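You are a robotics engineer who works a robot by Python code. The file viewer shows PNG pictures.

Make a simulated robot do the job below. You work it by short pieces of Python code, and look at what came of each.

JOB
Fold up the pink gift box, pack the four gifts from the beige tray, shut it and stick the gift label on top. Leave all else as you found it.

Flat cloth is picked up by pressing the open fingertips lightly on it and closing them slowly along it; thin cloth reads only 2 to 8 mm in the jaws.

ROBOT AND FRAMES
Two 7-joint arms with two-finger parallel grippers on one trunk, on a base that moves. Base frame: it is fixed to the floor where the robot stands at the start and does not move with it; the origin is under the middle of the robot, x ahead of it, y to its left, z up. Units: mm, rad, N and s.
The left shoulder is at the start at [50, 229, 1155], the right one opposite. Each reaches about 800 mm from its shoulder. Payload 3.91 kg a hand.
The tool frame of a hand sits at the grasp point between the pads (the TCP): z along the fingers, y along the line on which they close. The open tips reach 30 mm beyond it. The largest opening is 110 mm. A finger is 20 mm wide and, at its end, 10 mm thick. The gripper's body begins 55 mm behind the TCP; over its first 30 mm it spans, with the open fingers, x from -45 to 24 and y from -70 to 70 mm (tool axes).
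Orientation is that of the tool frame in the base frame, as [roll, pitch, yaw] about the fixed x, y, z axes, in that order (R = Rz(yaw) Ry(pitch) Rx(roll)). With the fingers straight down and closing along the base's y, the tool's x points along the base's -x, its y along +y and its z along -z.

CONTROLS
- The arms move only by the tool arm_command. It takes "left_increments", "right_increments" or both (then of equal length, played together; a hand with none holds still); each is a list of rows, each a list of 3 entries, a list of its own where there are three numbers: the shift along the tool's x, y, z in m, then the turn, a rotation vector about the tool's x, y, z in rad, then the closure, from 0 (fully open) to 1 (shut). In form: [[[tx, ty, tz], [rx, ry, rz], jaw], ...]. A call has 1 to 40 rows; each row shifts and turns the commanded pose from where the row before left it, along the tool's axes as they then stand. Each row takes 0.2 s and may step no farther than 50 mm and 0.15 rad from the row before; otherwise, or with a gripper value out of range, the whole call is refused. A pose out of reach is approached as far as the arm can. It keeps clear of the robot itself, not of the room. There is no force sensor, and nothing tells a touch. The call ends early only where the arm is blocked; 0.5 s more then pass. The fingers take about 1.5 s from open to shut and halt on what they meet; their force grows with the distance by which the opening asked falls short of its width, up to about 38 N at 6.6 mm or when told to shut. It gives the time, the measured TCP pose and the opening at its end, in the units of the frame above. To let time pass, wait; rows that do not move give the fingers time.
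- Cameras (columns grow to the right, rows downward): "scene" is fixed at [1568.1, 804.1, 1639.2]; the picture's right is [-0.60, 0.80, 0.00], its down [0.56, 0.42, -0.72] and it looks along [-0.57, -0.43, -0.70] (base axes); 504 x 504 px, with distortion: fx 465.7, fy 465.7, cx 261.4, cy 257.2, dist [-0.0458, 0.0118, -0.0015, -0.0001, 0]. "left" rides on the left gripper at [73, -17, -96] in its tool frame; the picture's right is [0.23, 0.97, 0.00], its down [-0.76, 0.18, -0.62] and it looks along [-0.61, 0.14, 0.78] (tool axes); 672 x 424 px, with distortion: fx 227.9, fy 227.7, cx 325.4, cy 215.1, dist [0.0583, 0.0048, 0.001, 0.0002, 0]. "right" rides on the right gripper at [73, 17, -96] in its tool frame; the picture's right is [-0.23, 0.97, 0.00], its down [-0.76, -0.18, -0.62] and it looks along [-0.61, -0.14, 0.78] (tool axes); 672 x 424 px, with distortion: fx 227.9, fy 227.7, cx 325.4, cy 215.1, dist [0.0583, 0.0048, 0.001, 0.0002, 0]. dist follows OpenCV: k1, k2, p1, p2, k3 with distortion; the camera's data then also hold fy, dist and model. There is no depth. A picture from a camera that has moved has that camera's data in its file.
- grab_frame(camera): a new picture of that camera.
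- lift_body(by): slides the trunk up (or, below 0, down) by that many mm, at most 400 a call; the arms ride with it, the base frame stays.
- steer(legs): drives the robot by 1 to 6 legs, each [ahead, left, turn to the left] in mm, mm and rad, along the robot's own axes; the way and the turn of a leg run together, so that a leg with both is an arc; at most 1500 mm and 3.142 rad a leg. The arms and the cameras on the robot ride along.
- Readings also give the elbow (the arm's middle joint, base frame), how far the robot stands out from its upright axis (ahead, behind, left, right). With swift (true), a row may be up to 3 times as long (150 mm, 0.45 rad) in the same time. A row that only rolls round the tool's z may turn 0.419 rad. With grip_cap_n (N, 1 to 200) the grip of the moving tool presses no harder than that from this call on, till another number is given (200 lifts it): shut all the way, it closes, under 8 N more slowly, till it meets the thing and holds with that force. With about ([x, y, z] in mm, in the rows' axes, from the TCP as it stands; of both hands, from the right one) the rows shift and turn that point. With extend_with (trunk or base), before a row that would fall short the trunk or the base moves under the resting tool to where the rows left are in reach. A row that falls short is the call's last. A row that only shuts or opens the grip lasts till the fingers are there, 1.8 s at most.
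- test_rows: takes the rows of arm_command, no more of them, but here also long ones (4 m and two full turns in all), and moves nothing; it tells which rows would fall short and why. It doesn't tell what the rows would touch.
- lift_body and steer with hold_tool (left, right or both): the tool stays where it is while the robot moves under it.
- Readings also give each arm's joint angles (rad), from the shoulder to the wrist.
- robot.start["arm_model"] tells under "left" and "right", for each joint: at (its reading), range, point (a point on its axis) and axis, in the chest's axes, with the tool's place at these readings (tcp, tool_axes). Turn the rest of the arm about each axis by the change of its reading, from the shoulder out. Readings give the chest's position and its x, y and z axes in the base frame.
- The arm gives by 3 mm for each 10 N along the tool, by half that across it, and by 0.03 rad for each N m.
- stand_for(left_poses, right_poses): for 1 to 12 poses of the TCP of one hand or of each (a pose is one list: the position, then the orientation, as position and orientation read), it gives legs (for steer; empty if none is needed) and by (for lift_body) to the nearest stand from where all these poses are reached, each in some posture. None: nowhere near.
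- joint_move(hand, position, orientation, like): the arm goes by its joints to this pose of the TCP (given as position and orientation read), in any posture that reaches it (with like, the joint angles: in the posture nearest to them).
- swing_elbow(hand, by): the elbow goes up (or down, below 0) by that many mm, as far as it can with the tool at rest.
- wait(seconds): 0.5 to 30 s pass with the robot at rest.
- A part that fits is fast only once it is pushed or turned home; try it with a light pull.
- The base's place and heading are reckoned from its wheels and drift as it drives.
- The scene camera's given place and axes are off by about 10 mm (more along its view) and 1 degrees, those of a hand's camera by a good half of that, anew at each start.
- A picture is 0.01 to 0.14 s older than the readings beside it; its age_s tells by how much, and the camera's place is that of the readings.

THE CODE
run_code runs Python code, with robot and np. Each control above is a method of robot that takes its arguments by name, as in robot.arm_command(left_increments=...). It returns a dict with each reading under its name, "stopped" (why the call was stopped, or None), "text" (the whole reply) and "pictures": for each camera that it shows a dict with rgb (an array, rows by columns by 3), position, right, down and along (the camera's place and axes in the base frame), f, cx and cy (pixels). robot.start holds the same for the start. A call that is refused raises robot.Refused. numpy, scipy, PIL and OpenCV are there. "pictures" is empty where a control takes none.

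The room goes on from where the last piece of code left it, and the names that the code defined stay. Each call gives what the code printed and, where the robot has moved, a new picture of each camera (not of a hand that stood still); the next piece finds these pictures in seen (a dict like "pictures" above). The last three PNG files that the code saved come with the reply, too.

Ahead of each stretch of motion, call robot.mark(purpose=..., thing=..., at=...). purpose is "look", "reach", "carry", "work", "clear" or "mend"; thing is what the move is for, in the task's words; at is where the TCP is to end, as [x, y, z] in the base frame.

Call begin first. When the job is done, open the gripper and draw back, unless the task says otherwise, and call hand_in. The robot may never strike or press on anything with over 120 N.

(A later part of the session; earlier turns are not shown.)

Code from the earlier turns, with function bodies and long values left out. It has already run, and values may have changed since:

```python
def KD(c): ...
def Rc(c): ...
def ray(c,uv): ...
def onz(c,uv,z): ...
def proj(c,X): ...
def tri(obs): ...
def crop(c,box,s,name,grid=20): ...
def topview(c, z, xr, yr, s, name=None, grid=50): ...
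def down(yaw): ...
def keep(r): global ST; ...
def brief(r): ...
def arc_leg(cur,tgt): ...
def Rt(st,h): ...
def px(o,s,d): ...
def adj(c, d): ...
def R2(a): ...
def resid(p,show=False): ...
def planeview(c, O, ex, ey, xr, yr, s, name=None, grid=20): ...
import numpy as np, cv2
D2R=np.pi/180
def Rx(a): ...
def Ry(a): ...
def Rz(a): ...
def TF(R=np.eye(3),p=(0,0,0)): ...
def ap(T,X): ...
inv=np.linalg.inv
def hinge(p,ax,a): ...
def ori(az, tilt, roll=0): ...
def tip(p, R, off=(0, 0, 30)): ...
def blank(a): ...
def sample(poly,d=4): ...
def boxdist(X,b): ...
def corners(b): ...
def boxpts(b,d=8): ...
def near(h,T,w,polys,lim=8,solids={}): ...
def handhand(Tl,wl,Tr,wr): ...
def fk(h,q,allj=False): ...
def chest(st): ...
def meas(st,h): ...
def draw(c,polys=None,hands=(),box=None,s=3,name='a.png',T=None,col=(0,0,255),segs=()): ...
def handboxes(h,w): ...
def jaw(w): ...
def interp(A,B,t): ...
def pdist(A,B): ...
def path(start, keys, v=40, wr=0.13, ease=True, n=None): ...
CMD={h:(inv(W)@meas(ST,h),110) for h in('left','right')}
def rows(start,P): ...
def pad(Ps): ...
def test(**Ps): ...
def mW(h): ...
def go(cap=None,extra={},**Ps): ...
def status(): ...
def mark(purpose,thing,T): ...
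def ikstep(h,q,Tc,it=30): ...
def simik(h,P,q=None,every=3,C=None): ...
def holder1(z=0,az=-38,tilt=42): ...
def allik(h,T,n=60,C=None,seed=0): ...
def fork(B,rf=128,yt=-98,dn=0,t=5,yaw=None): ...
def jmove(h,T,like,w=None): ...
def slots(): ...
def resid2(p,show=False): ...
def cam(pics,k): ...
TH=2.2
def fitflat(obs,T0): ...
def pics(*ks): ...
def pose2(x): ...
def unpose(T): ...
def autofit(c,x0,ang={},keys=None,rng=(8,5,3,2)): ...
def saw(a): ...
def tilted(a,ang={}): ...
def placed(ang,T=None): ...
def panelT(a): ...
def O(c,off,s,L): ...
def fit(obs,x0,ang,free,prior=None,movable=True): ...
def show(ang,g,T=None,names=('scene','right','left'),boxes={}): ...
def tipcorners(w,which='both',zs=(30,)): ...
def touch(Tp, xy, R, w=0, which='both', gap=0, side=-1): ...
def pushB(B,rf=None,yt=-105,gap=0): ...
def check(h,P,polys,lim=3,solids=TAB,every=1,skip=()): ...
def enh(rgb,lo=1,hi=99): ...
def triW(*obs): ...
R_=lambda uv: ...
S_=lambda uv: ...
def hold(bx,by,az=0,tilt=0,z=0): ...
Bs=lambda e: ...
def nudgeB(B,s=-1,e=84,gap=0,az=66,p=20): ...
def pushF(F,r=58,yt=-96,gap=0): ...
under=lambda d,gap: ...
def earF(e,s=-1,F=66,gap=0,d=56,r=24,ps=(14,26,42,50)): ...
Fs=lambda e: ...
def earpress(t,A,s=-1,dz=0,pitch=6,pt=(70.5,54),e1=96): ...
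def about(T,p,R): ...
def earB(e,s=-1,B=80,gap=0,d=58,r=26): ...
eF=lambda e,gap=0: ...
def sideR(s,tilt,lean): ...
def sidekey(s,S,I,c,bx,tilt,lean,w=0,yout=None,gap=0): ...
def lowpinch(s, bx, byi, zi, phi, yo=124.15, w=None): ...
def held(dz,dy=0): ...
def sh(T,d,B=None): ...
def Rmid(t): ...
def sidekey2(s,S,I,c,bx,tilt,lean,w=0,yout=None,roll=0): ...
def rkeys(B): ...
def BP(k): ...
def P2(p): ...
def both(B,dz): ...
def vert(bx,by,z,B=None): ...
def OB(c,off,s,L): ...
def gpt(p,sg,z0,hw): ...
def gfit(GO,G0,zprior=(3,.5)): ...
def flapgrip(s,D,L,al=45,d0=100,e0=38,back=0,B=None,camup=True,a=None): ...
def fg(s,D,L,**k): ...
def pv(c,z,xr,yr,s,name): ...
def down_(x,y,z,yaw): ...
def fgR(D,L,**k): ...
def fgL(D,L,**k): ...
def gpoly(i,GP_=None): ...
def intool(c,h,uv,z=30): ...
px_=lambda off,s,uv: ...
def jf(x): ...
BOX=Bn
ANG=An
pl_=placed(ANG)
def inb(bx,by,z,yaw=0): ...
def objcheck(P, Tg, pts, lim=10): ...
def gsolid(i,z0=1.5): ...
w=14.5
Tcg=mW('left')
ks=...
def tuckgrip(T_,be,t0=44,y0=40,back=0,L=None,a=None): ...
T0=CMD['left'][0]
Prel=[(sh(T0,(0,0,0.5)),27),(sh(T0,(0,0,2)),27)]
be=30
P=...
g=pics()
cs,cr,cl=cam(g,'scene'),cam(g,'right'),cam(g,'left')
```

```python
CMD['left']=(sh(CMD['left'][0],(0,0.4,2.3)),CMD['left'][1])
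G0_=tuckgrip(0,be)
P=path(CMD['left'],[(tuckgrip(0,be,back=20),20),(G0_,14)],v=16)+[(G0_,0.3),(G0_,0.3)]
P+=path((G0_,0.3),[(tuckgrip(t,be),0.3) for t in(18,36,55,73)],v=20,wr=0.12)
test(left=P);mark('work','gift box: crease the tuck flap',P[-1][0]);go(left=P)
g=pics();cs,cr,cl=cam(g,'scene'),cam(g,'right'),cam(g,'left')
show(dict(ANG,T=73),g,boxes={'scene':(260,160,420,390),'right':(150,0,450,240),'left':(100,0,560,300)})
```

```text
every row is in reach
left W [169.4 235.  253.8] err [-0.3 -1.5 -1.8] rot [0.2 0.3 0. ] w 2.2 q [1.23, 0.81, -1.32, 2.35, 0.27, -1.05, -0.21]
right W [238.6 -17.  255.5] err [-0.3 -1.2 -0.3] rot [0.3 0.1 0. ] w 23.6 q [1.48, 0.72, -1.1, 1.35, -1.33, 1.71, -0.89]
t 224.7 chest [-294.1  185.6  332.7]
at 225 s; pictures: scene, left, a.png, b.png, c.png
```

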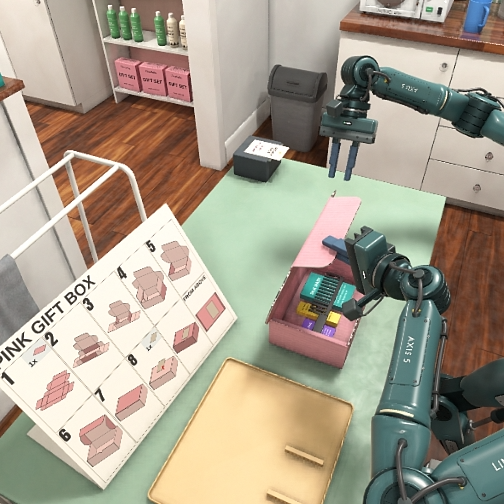

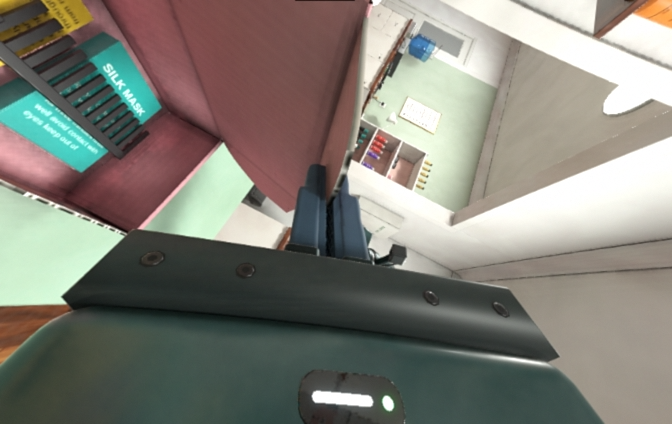

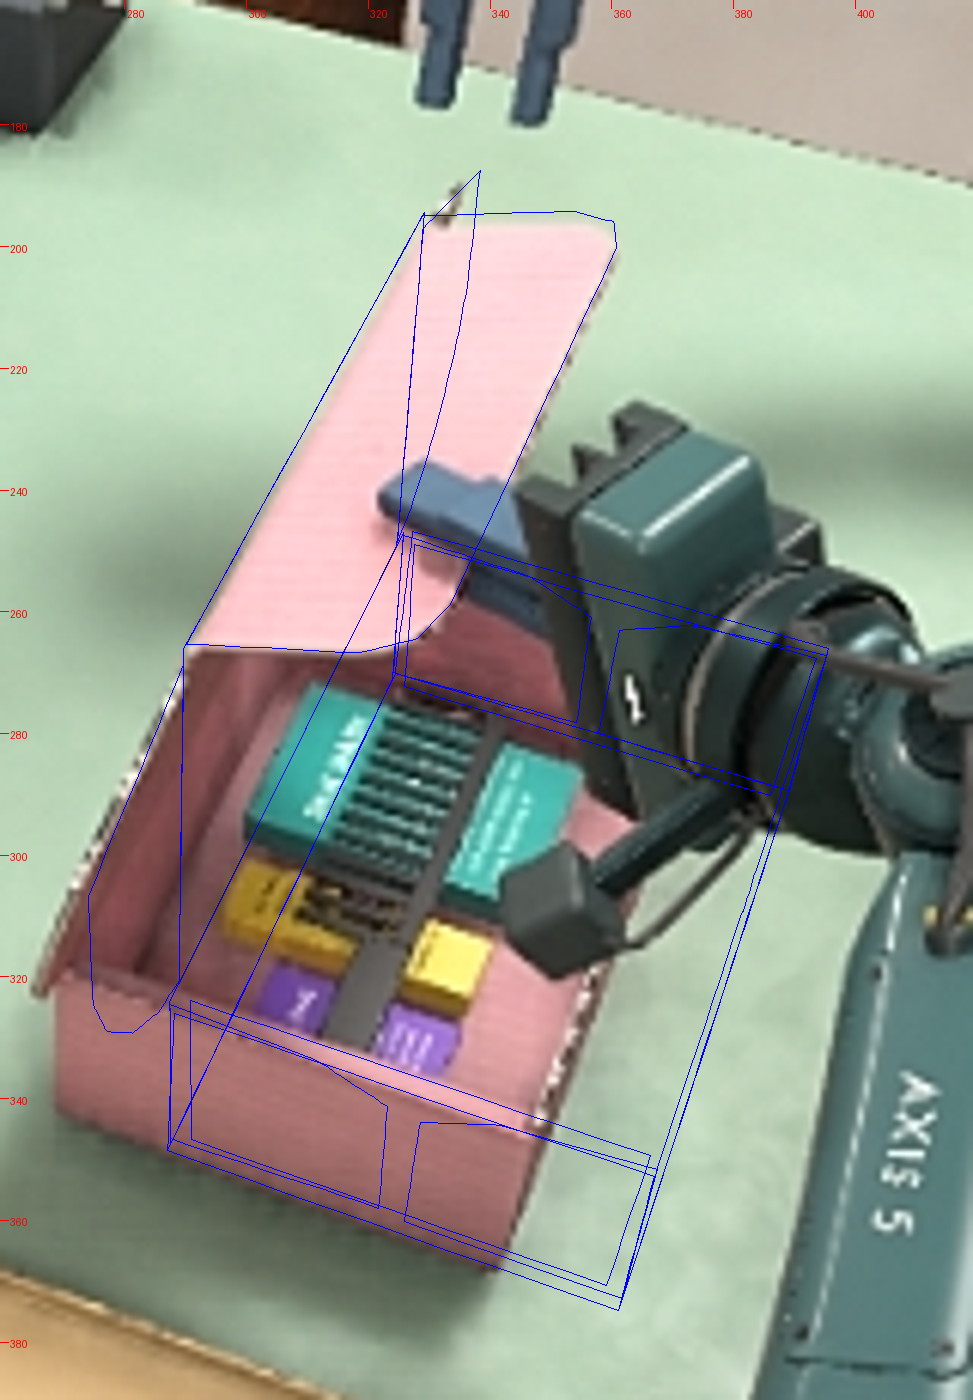

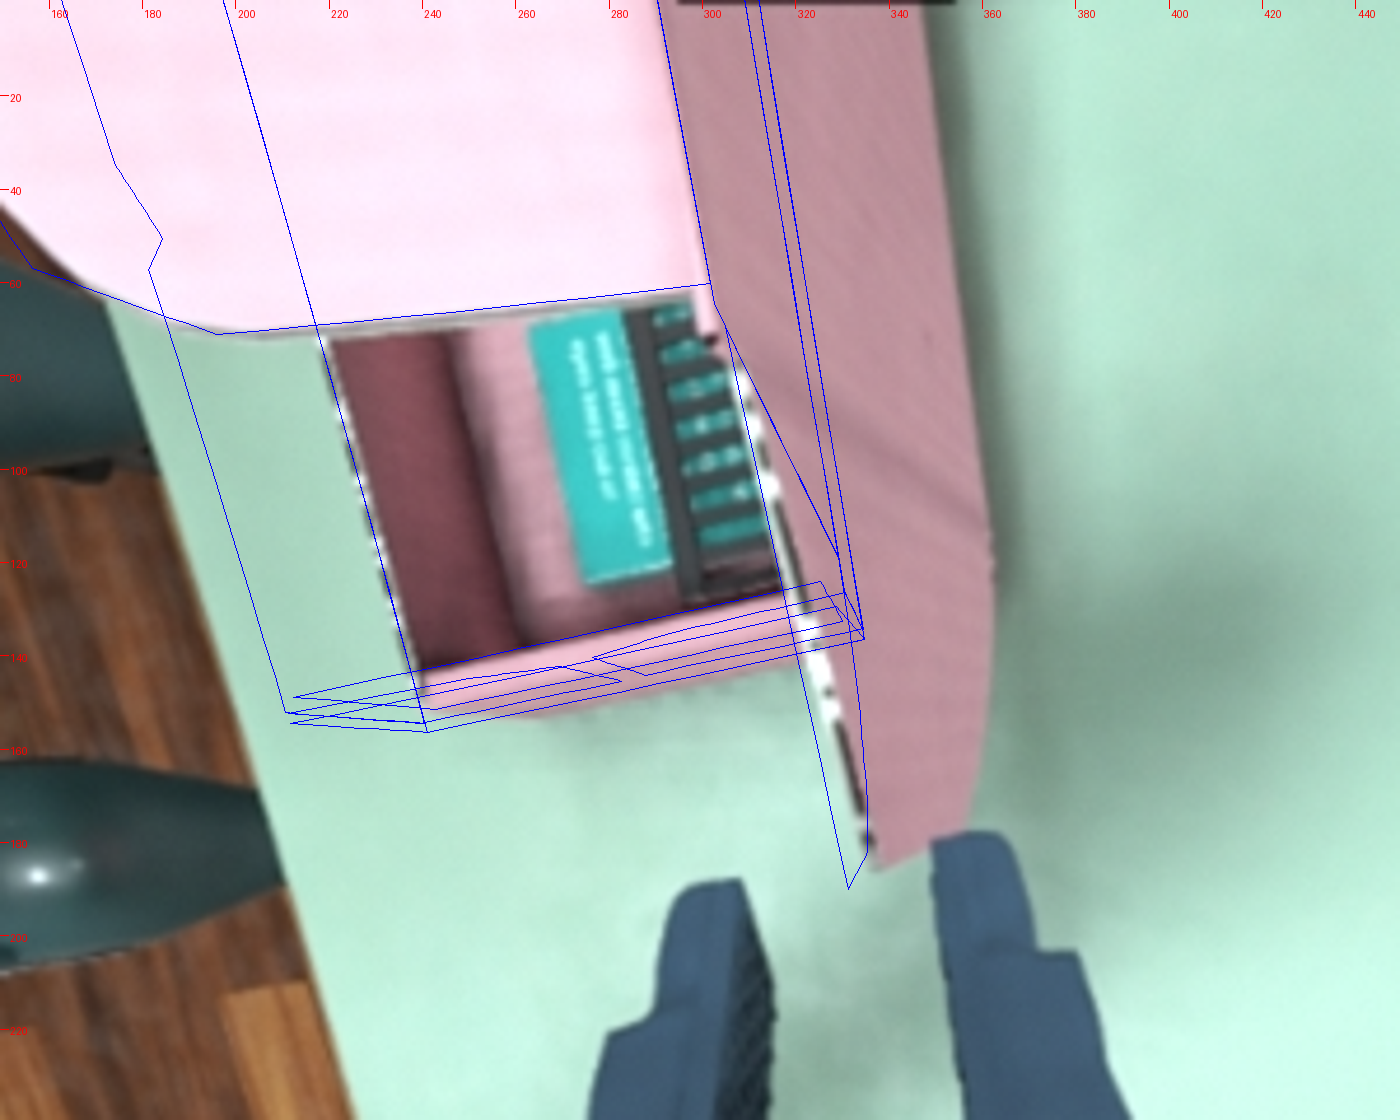

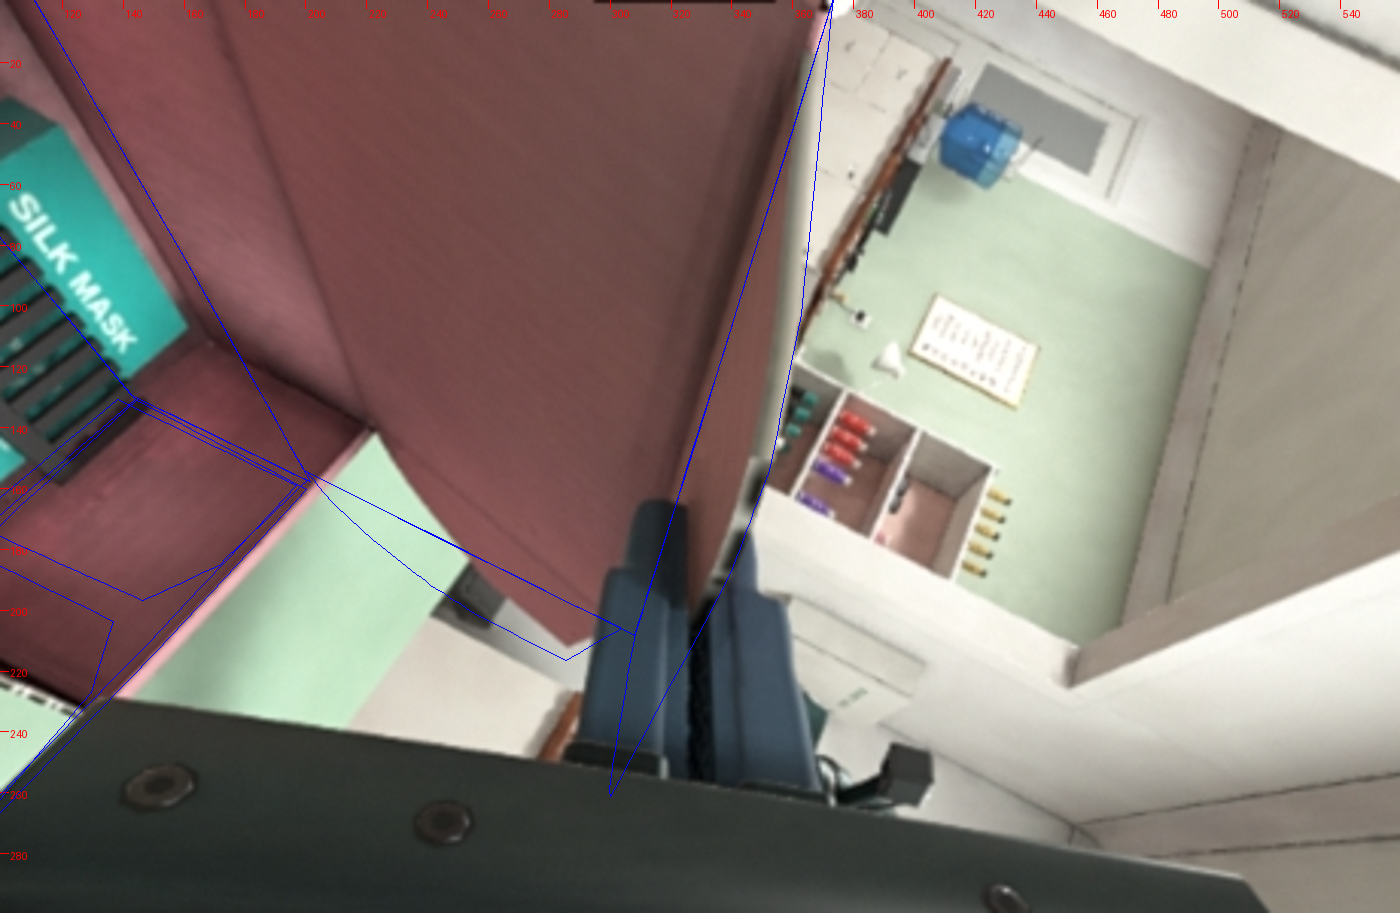

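```python
ss=1400/230
obs=O(cs,(260,160),ss,[('base',(79,123),(55,1108)),('base',(-79,123),(497,1272)),('Sl',(-79,200.5),(545,1140)),('Sl',(79,200.5),(54,982)),('L',(311.5,110),(188,648)),('L',(311.5,-110),(427,226)),('Dr',(281,-184),(460,186))])
obs+=O(cr,(150,0),1400/300,[('Sr',(-79,-200.5),(422,707)),('L',(311.5,-110),(705,297)),('Dr',(281,-184),(878,868))])
obs+=O(cl,(100,0),1400/460,[('B',(157.5,-120),(375,429)),('Ir',(73,-283.6,0),(208,343)),('Dr',(281,-184),(568,648))])
Bn,An=fit(obs,unpose(BOX)+[38,0,0],dict(ANG,L=14,T=59),['B','L'])
Hb=inv(Bn)@mW('left');n=Hb[:3,1];ang=np.degrees(np.arctan2(n[2],n[0]));print('tuck plane from vertical',ang)
An['T']=round(ang-(An['B']+An['L']-90),1);print(An)
show(An,g,T=Bn,boxes={'scene':(250,160,420,390),'right':(150,0,450,240),'left':(0,0,560,300)})
```

```text
pose [190.8 181.9  -0.1] {'B': 91.3, 'L': 11.1} 
res [ 0.5  0.7  0.2 -0.3 -3.  -0.9  0.7 -1.3  0.1  1.  -0.2 -0.   0.7 -2.1 -0.2 -2.6 -0.1  0.1  1.3  2.5 -4.6 -1.1 -7.1 -2.3 -0.4  0.4]
tuck plane from vertical 71.27978860011933
{'B': 91.3, 'L': 11.1, 'eBl': 90, 'eBr': 90, 'Dr': 0, 'F': 89.9, 'eFr': 90, 'eFl': 90, 'Sl': 90, 'Il': 180, 'Sr': 90, 'Ir': 180, 'Dl': 0, 'T': np.float64(58.9)}
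at 225 s; pictures: a.png, b.png, c.png
```

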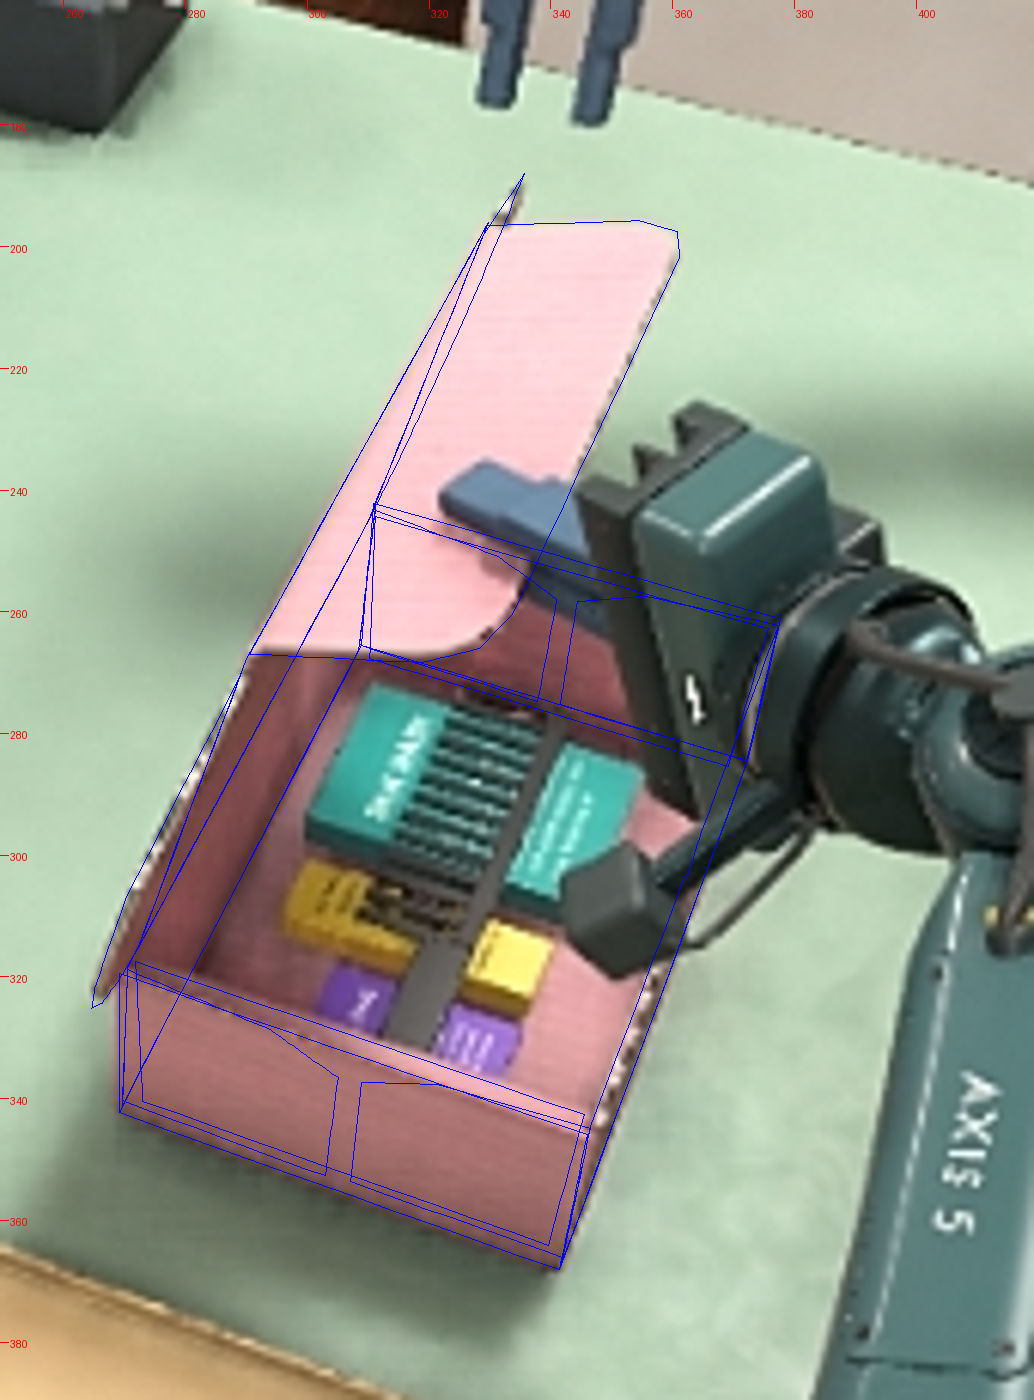

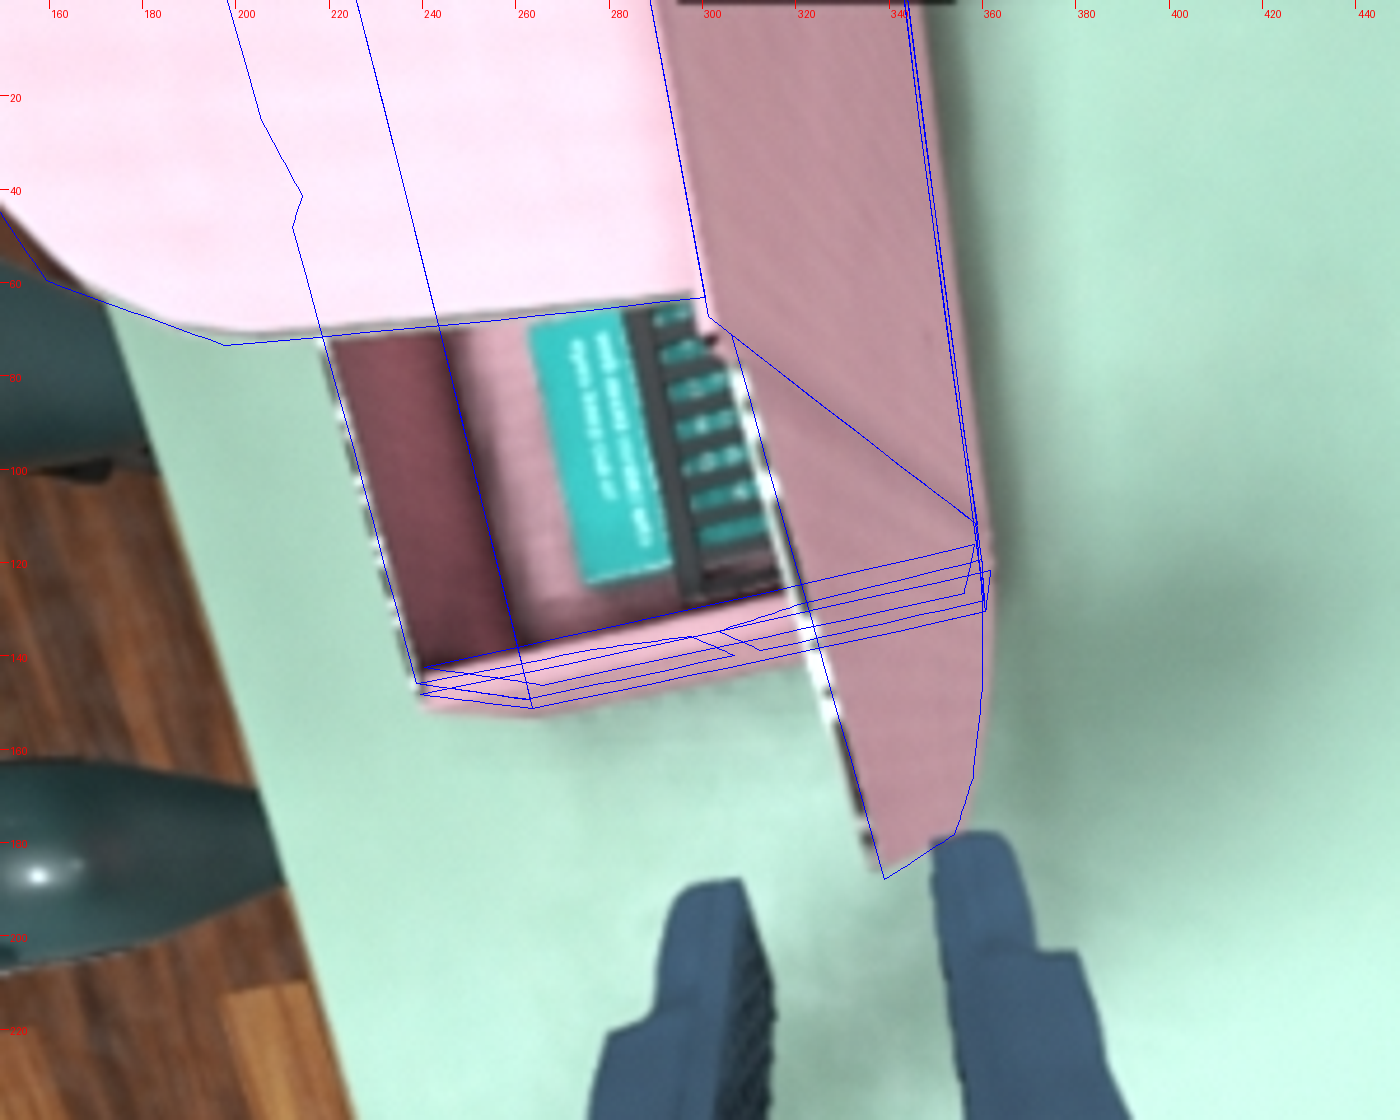

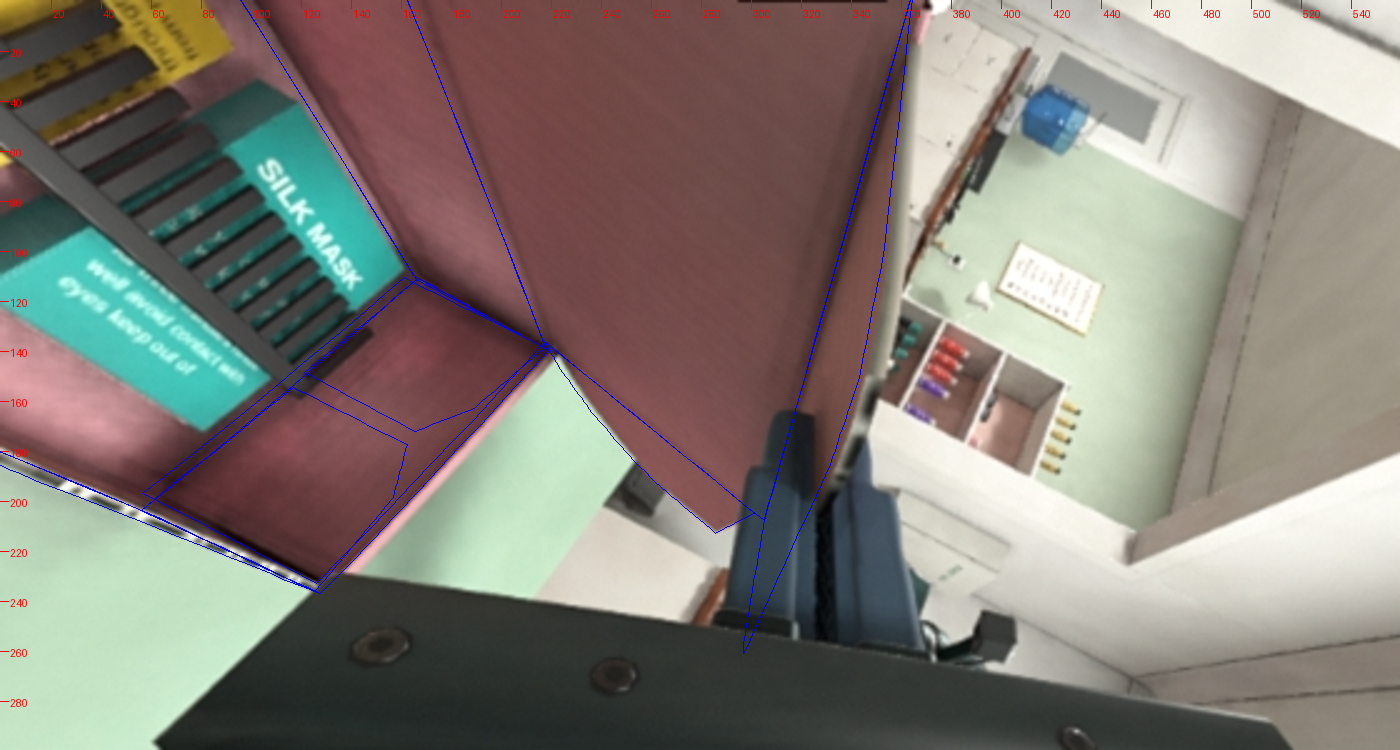

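```python
BOX=Bn;ANG=dict(An)
Hrel=inv(BOX@panelT(ANG)['T'])@mW('left');print(Hrel.round(2))
def tg2(T_,L,dz=0,back=0):
    H=Hrel.copy();H[:3,3]-=H[:3,2]*back;H[2,3]=tuckgrip(0,30)[2,3]*0+TH/2-H[2,2]*0
    return sh(BOX@panelT(dict(ANG,T=T_,L=L))['T']@H,(0,0,dz))
P=path(CMD['left'],[(tg2(60,10.5,-3),.3),(tg2(67,7.5,-4),.3),(tg2(74,5,-4),.3)],n=5)
mark('work','gift box: crease the tuck flap',P[-1][0]);test(left=P);go(left=P)
g=pics();cs,cr,cl=cam(g,'scene'),cam(g,'right'),cam(g,'left')
show(dict(ANG,T=74,L=5),g,boxes={'scene':(250,160,420,390),'right':(150,0,450,240)},names=('scene','right'))
```

```text
[[ -0.5  -0.   -0.9 381.3]
 [  0.9  -0.   -0.5  53. ]
 [ -0.   -1.    0.   -0.4]
 [  0.    0.    0.    1. ]]
every row is in reach
left W [181.3 235.4 243.3] err [-1.1  0.4  2.9] rot [-0.  -1.1 -0.1] w 2.2 q [1.11, 0.8, -1.34, 2.31, -0.05, -0.96, -0.18]
right W [238.1 -17.  255.8] err [-0.8 -1.2 -0. ] rot [0.3 0.1 0.1] w 23.6 q [1.48, 0.72, -1.1, 1.35, -1.33, 1.7, -0.89]
t 226.0 chest [-296.3  186.3  332.9]
at 226 s; pictures: scene, left, a.png, b.png
```

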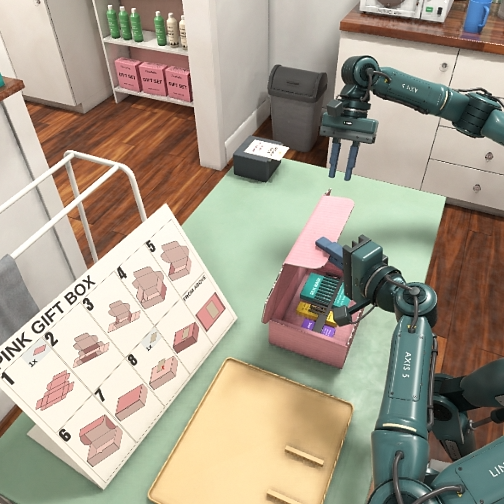

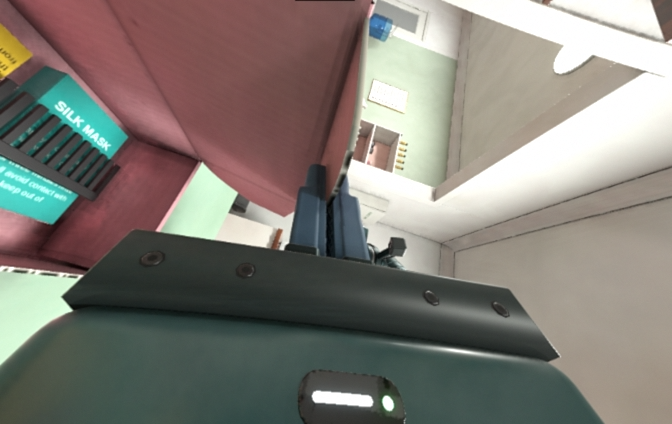

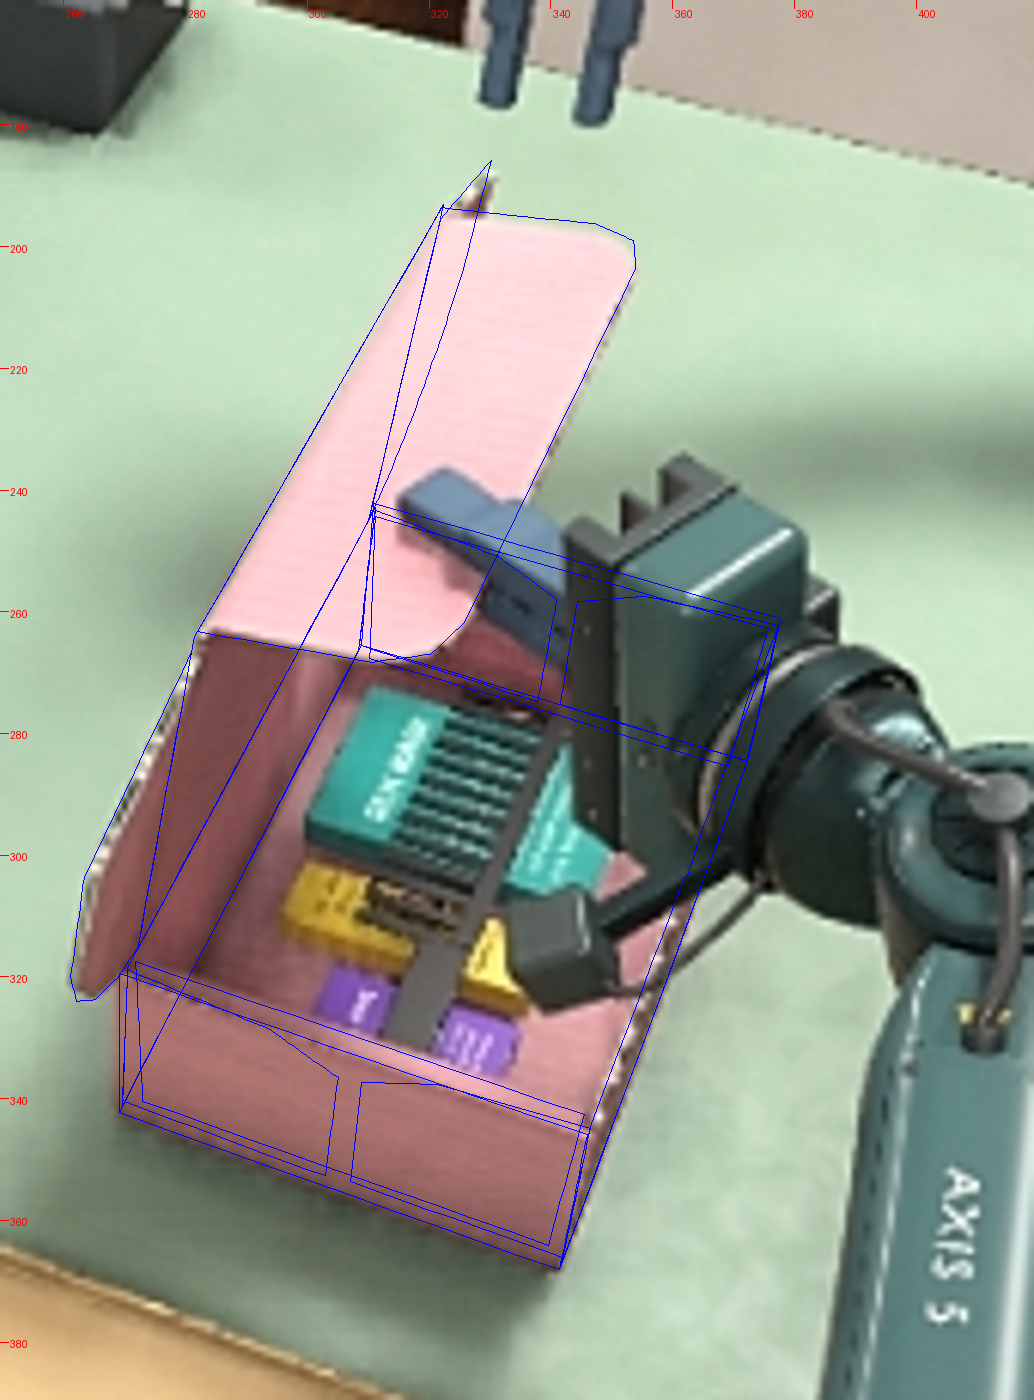

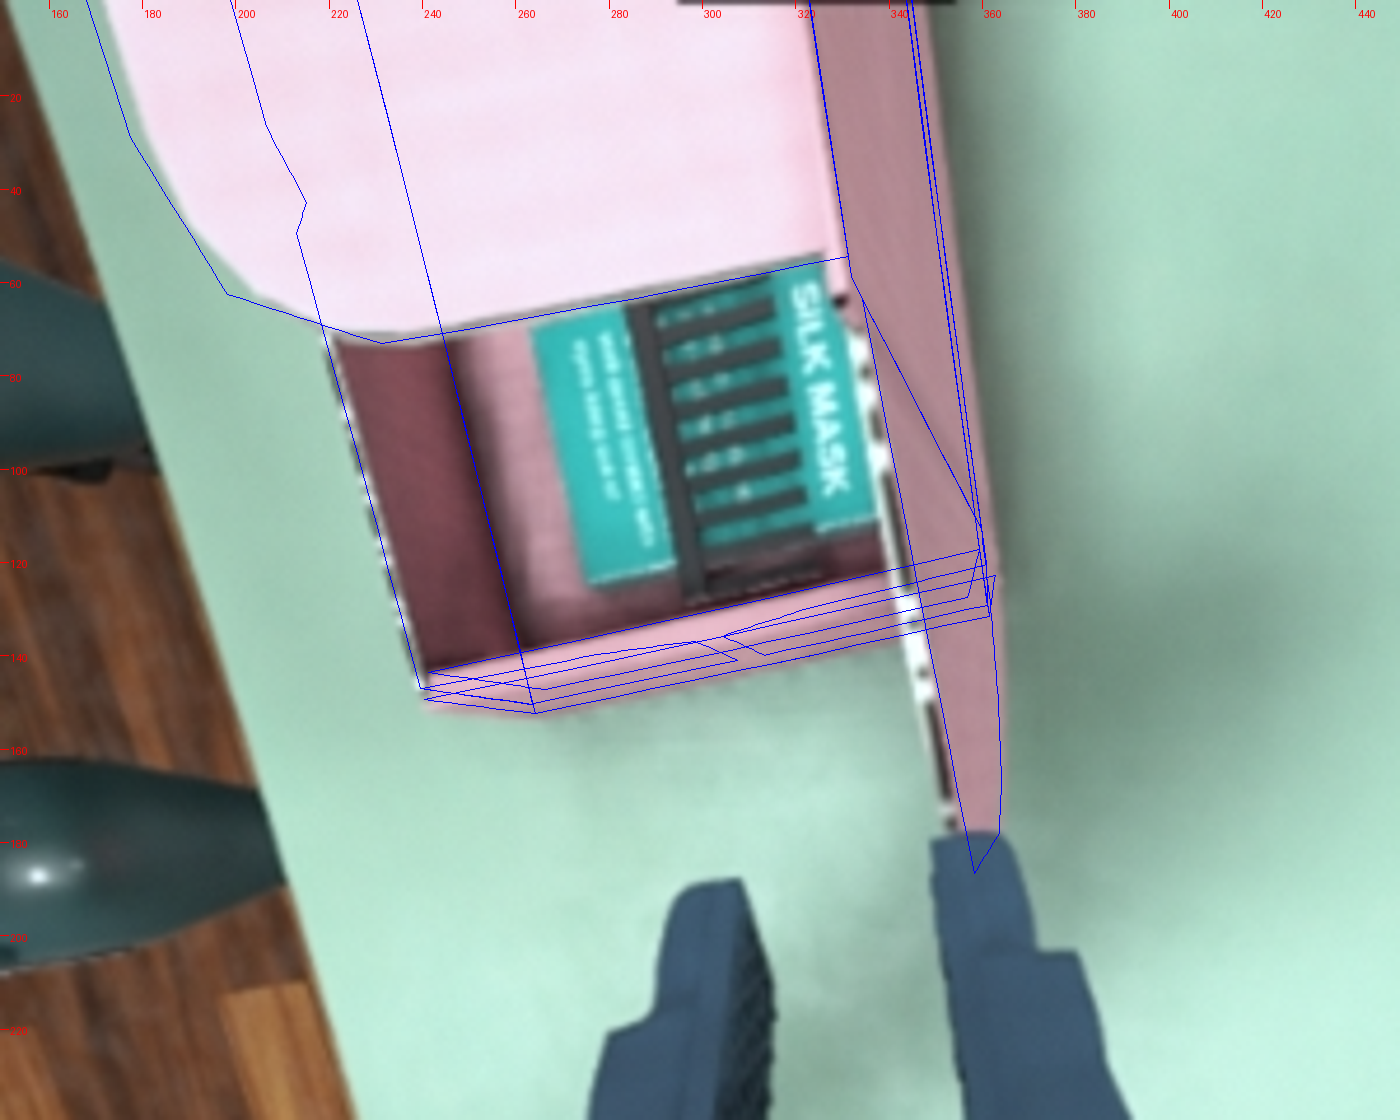

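```python
ANG.update(T=38,L=4.5,B=90)
k1=tg2(58,5.5,-1);k2=tg2(45,5,0);k3=sh(tg2(38,5,0,back=26),(0,52,0));k4=sh(interp(k3,fgL(0,4.5,back=60),.55),(0,18,14));k5=fgL(0,4.5,back=55)
PL_=path(CMD['left'],[(k1,7),(k2,22),(k3,28),(k4,26),(k5,24)],v=24,wr=0.13)
PR_=path(CMD['right'],[(fgR(0,4.5,back=55),24)],n=len(PL_))
print(len(PL_));check('left',PL_[4:],placed(ANG),8,{});check('right',PR_,placed(ANG),8,{});test(left=PL_,right=PR_)
mark('reach','gift box: dust flaps',k5);go(left=PL_,right=PR_)
g=pics();cs,cr,cl=cam(g,'scene'),cam(g,'right'),cam(g,'left')
show(ANG,g,boxes={'scene':(230,140,420,390),'right':(100,0,450,240),'left':(150,0,500,280)})
```

```text
14
0 [202.2 240.4 279.8] {'f+t:T': 1.6, 'f+r:T': 1.6}
1 [199.1 261.9 287.3] {'f+t:T': 6.0, 'f+r:T': 6.0}
every row is in reach
left W [256.7 384.1 252.9] err [ 0.2 -2.2  0.2] rot [ 0.  -0.1 -0.2] w 24.2 q [1.52, 0.78, -1.23, 1.36, 1.87, -1.51, -0.98]
right W [254.3 -18.9 256. ] err [-1.4 -1.5  0.5] rot [0.3 0.3 0.1] w 23.6 q [1.46, 0.74, -1.1, 1.36, -1.4, 1.62, -0.94]
t 229.3 chest [-294.4  186.   336.2]
at 229 s; pictures: scene, right, left, a.png, b.png, c.png
```

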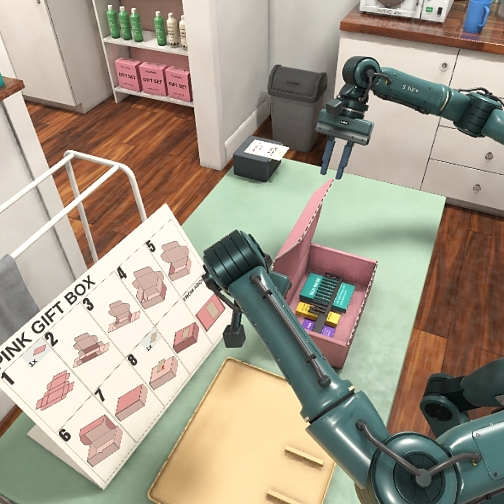

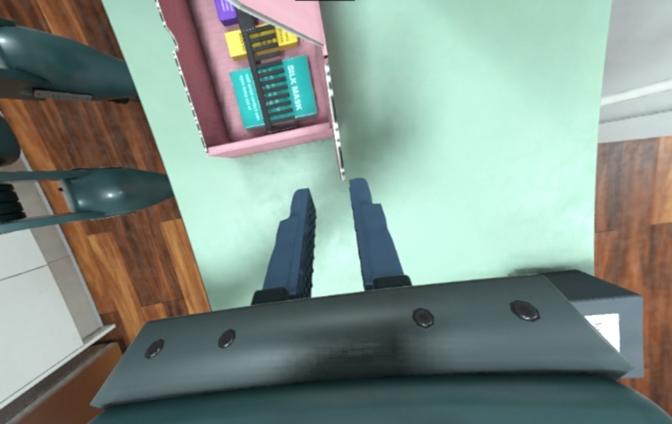

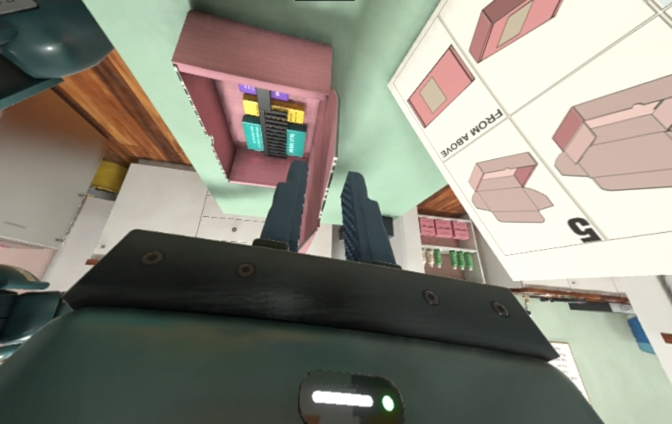

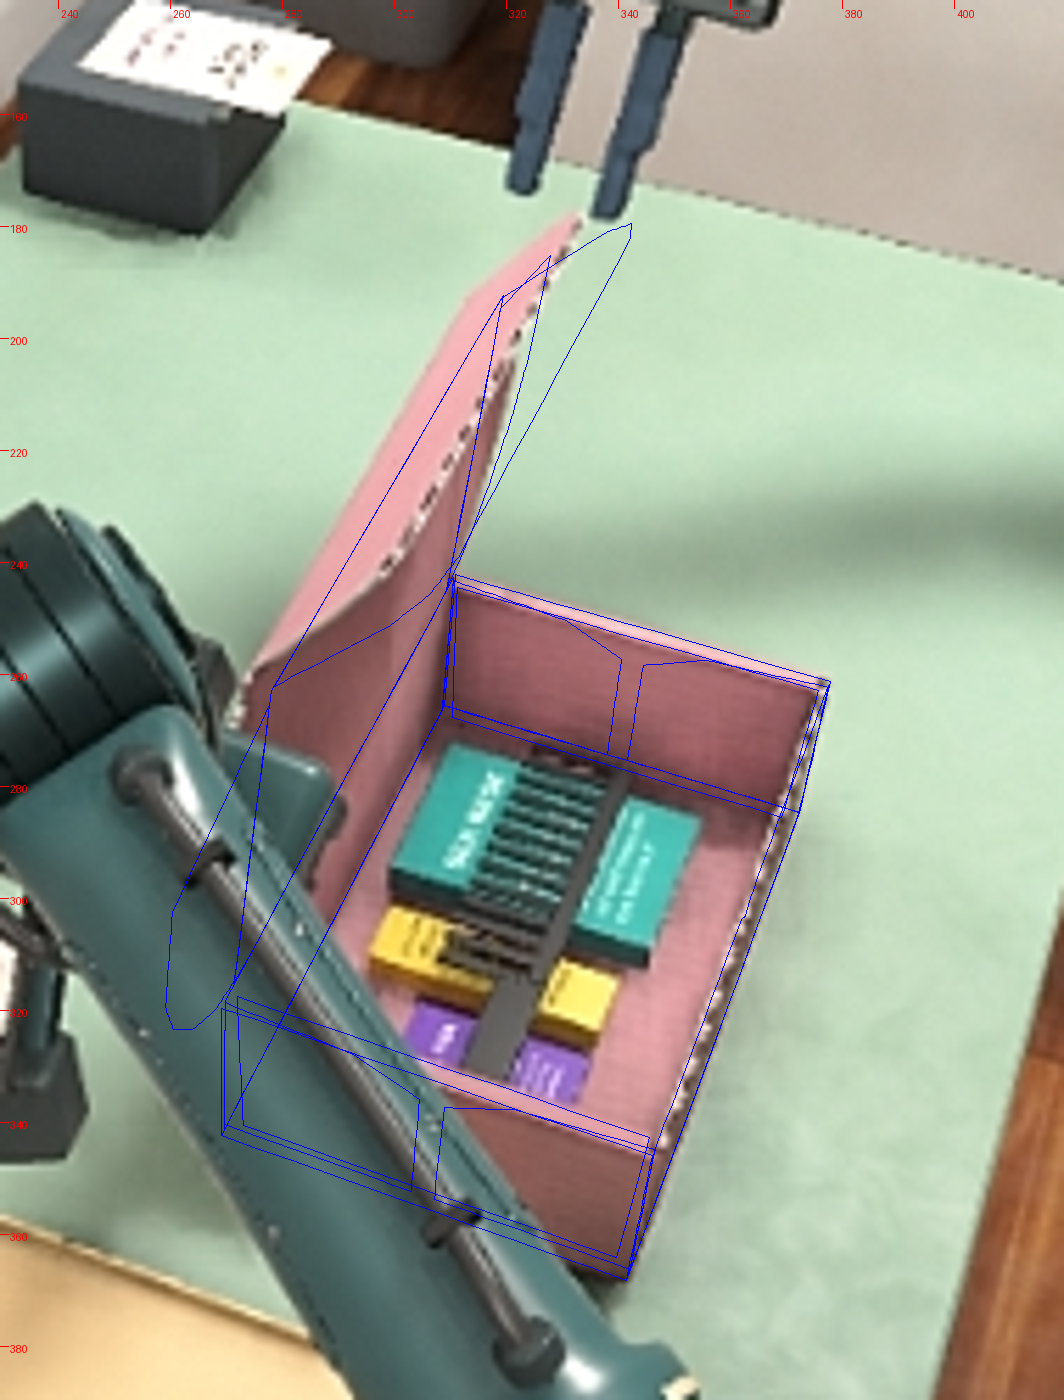

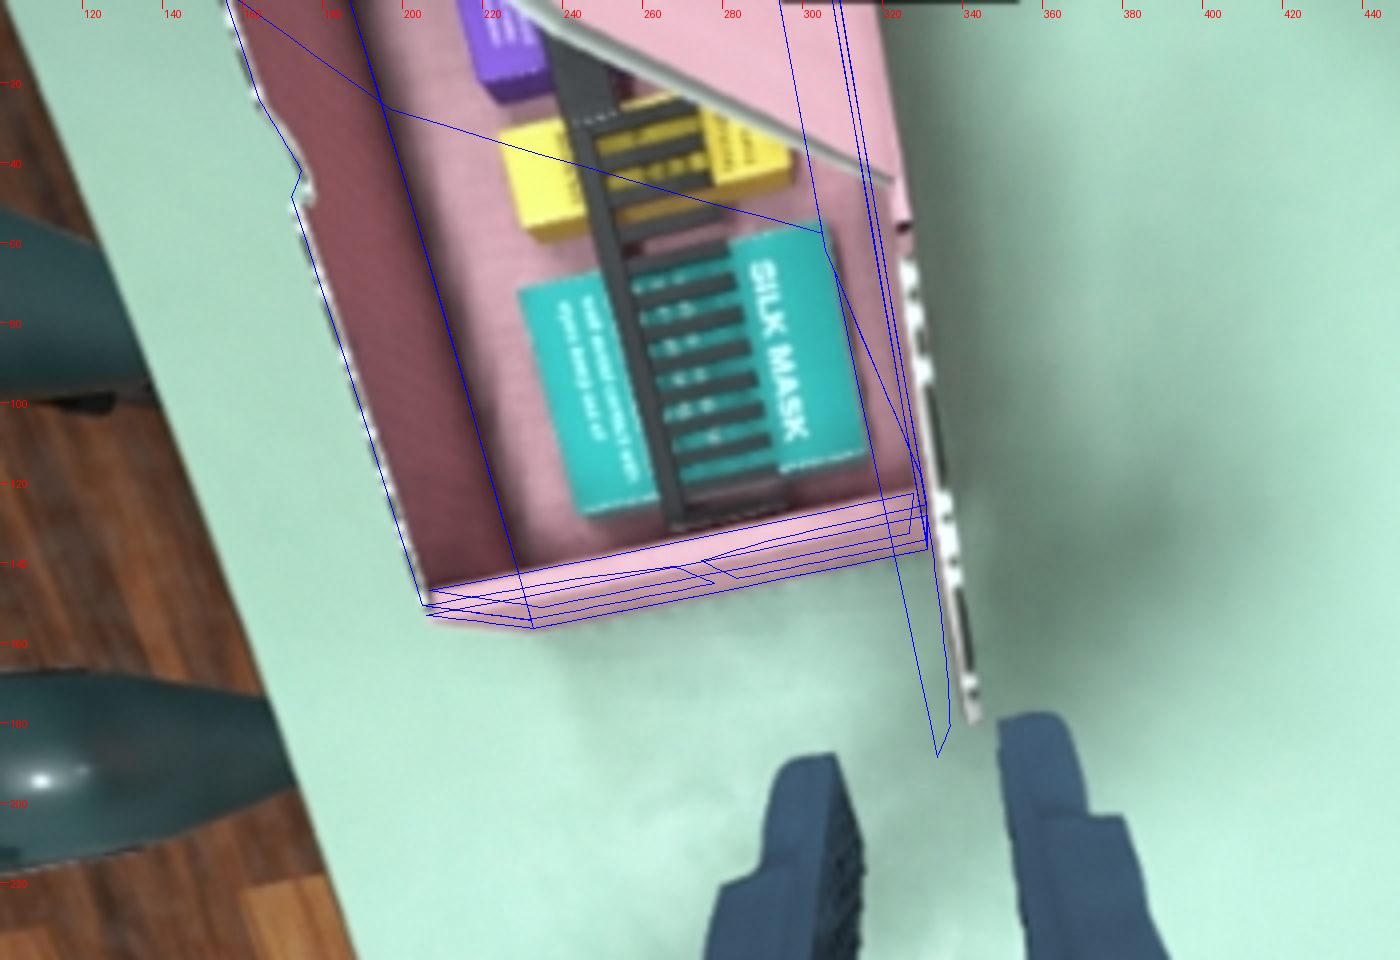

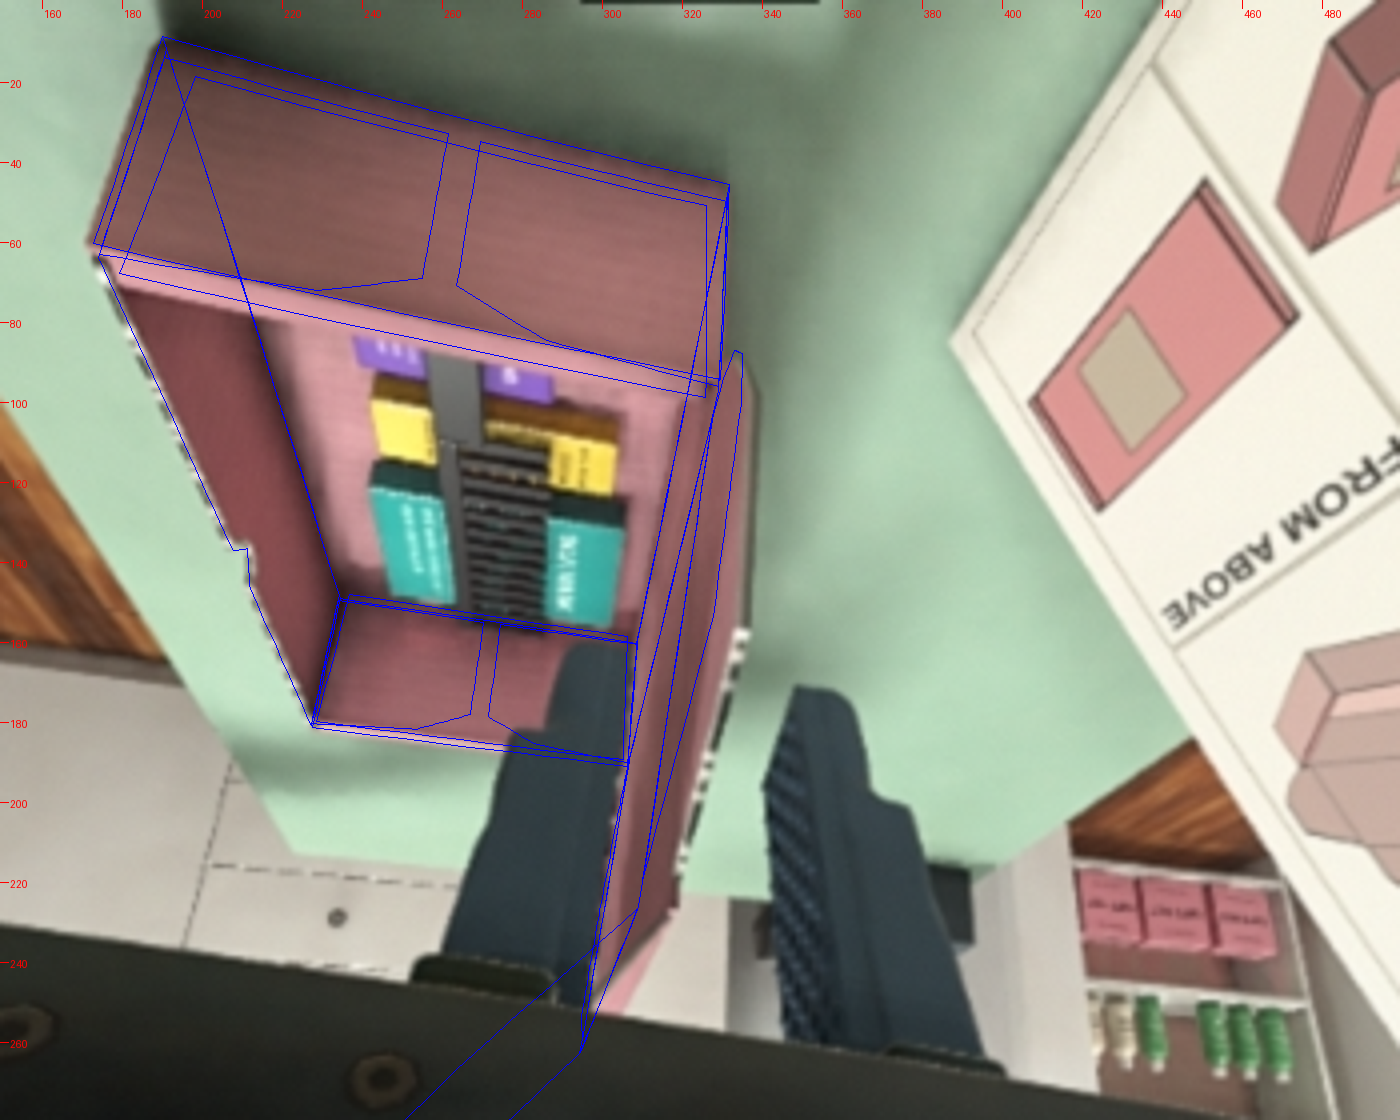

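```python
gF=g
und=lambda c,uv:cv2.undistortPoints(np.array(uv,float).reshape(-1,1,2),np.array([[c['f'],0,c['cx']],[0,c['fy'],c['cy']],[0,0,1]]),np.array(c['dist'])).reshape(-1,2)
crop(cl,(395,35,485,135),14,'a.png')
crop(cl,(430,0,672,290),4.8,'b.png')
obs=O(cr,(100,0),4,[('L',(311.5,-110),(897,182)),('Dr',(281,-184),(973,720)),('Sr',(-79,-200.5),(428,610))])
obs+=O(cl,(150,0),4,[('Dl',(281,184),(741,632)),('Dl',(305,112),(675,905)),('base',(79,123),(729,184)),('base',(-79,123),(161,38)),('Sl',(-79,200.5),(90,243))])
obs+=O(cs,(230,140),5.6,[('L',(311.5,-110),(470,295)),('L',(311.5,110),(250,668)),('T',(385,-88),(581,222)),('T',(385,88),(388,572))])
Bn,An=fit(obs,unpose(BOX),ANG,['L','T','Dl','Dr'])
```

```text
pose [192.  183.8   0.7] {'L': 1.4, 'T': 34.9, 'Dl': 0.8, 'Dr': 2.4} 
res [ 0.4  1.3  0.2  3.5  1.7  0.2  0.2 -5.1  0.3 -5.9  0.3 -2.6 -0.5 -1.6  0.  -0.8  0.2 -0.1 -0.5  2.9  0.3 -0.4  4.1 -6.5]
at 229 s; pictures: a.png, b.png
```

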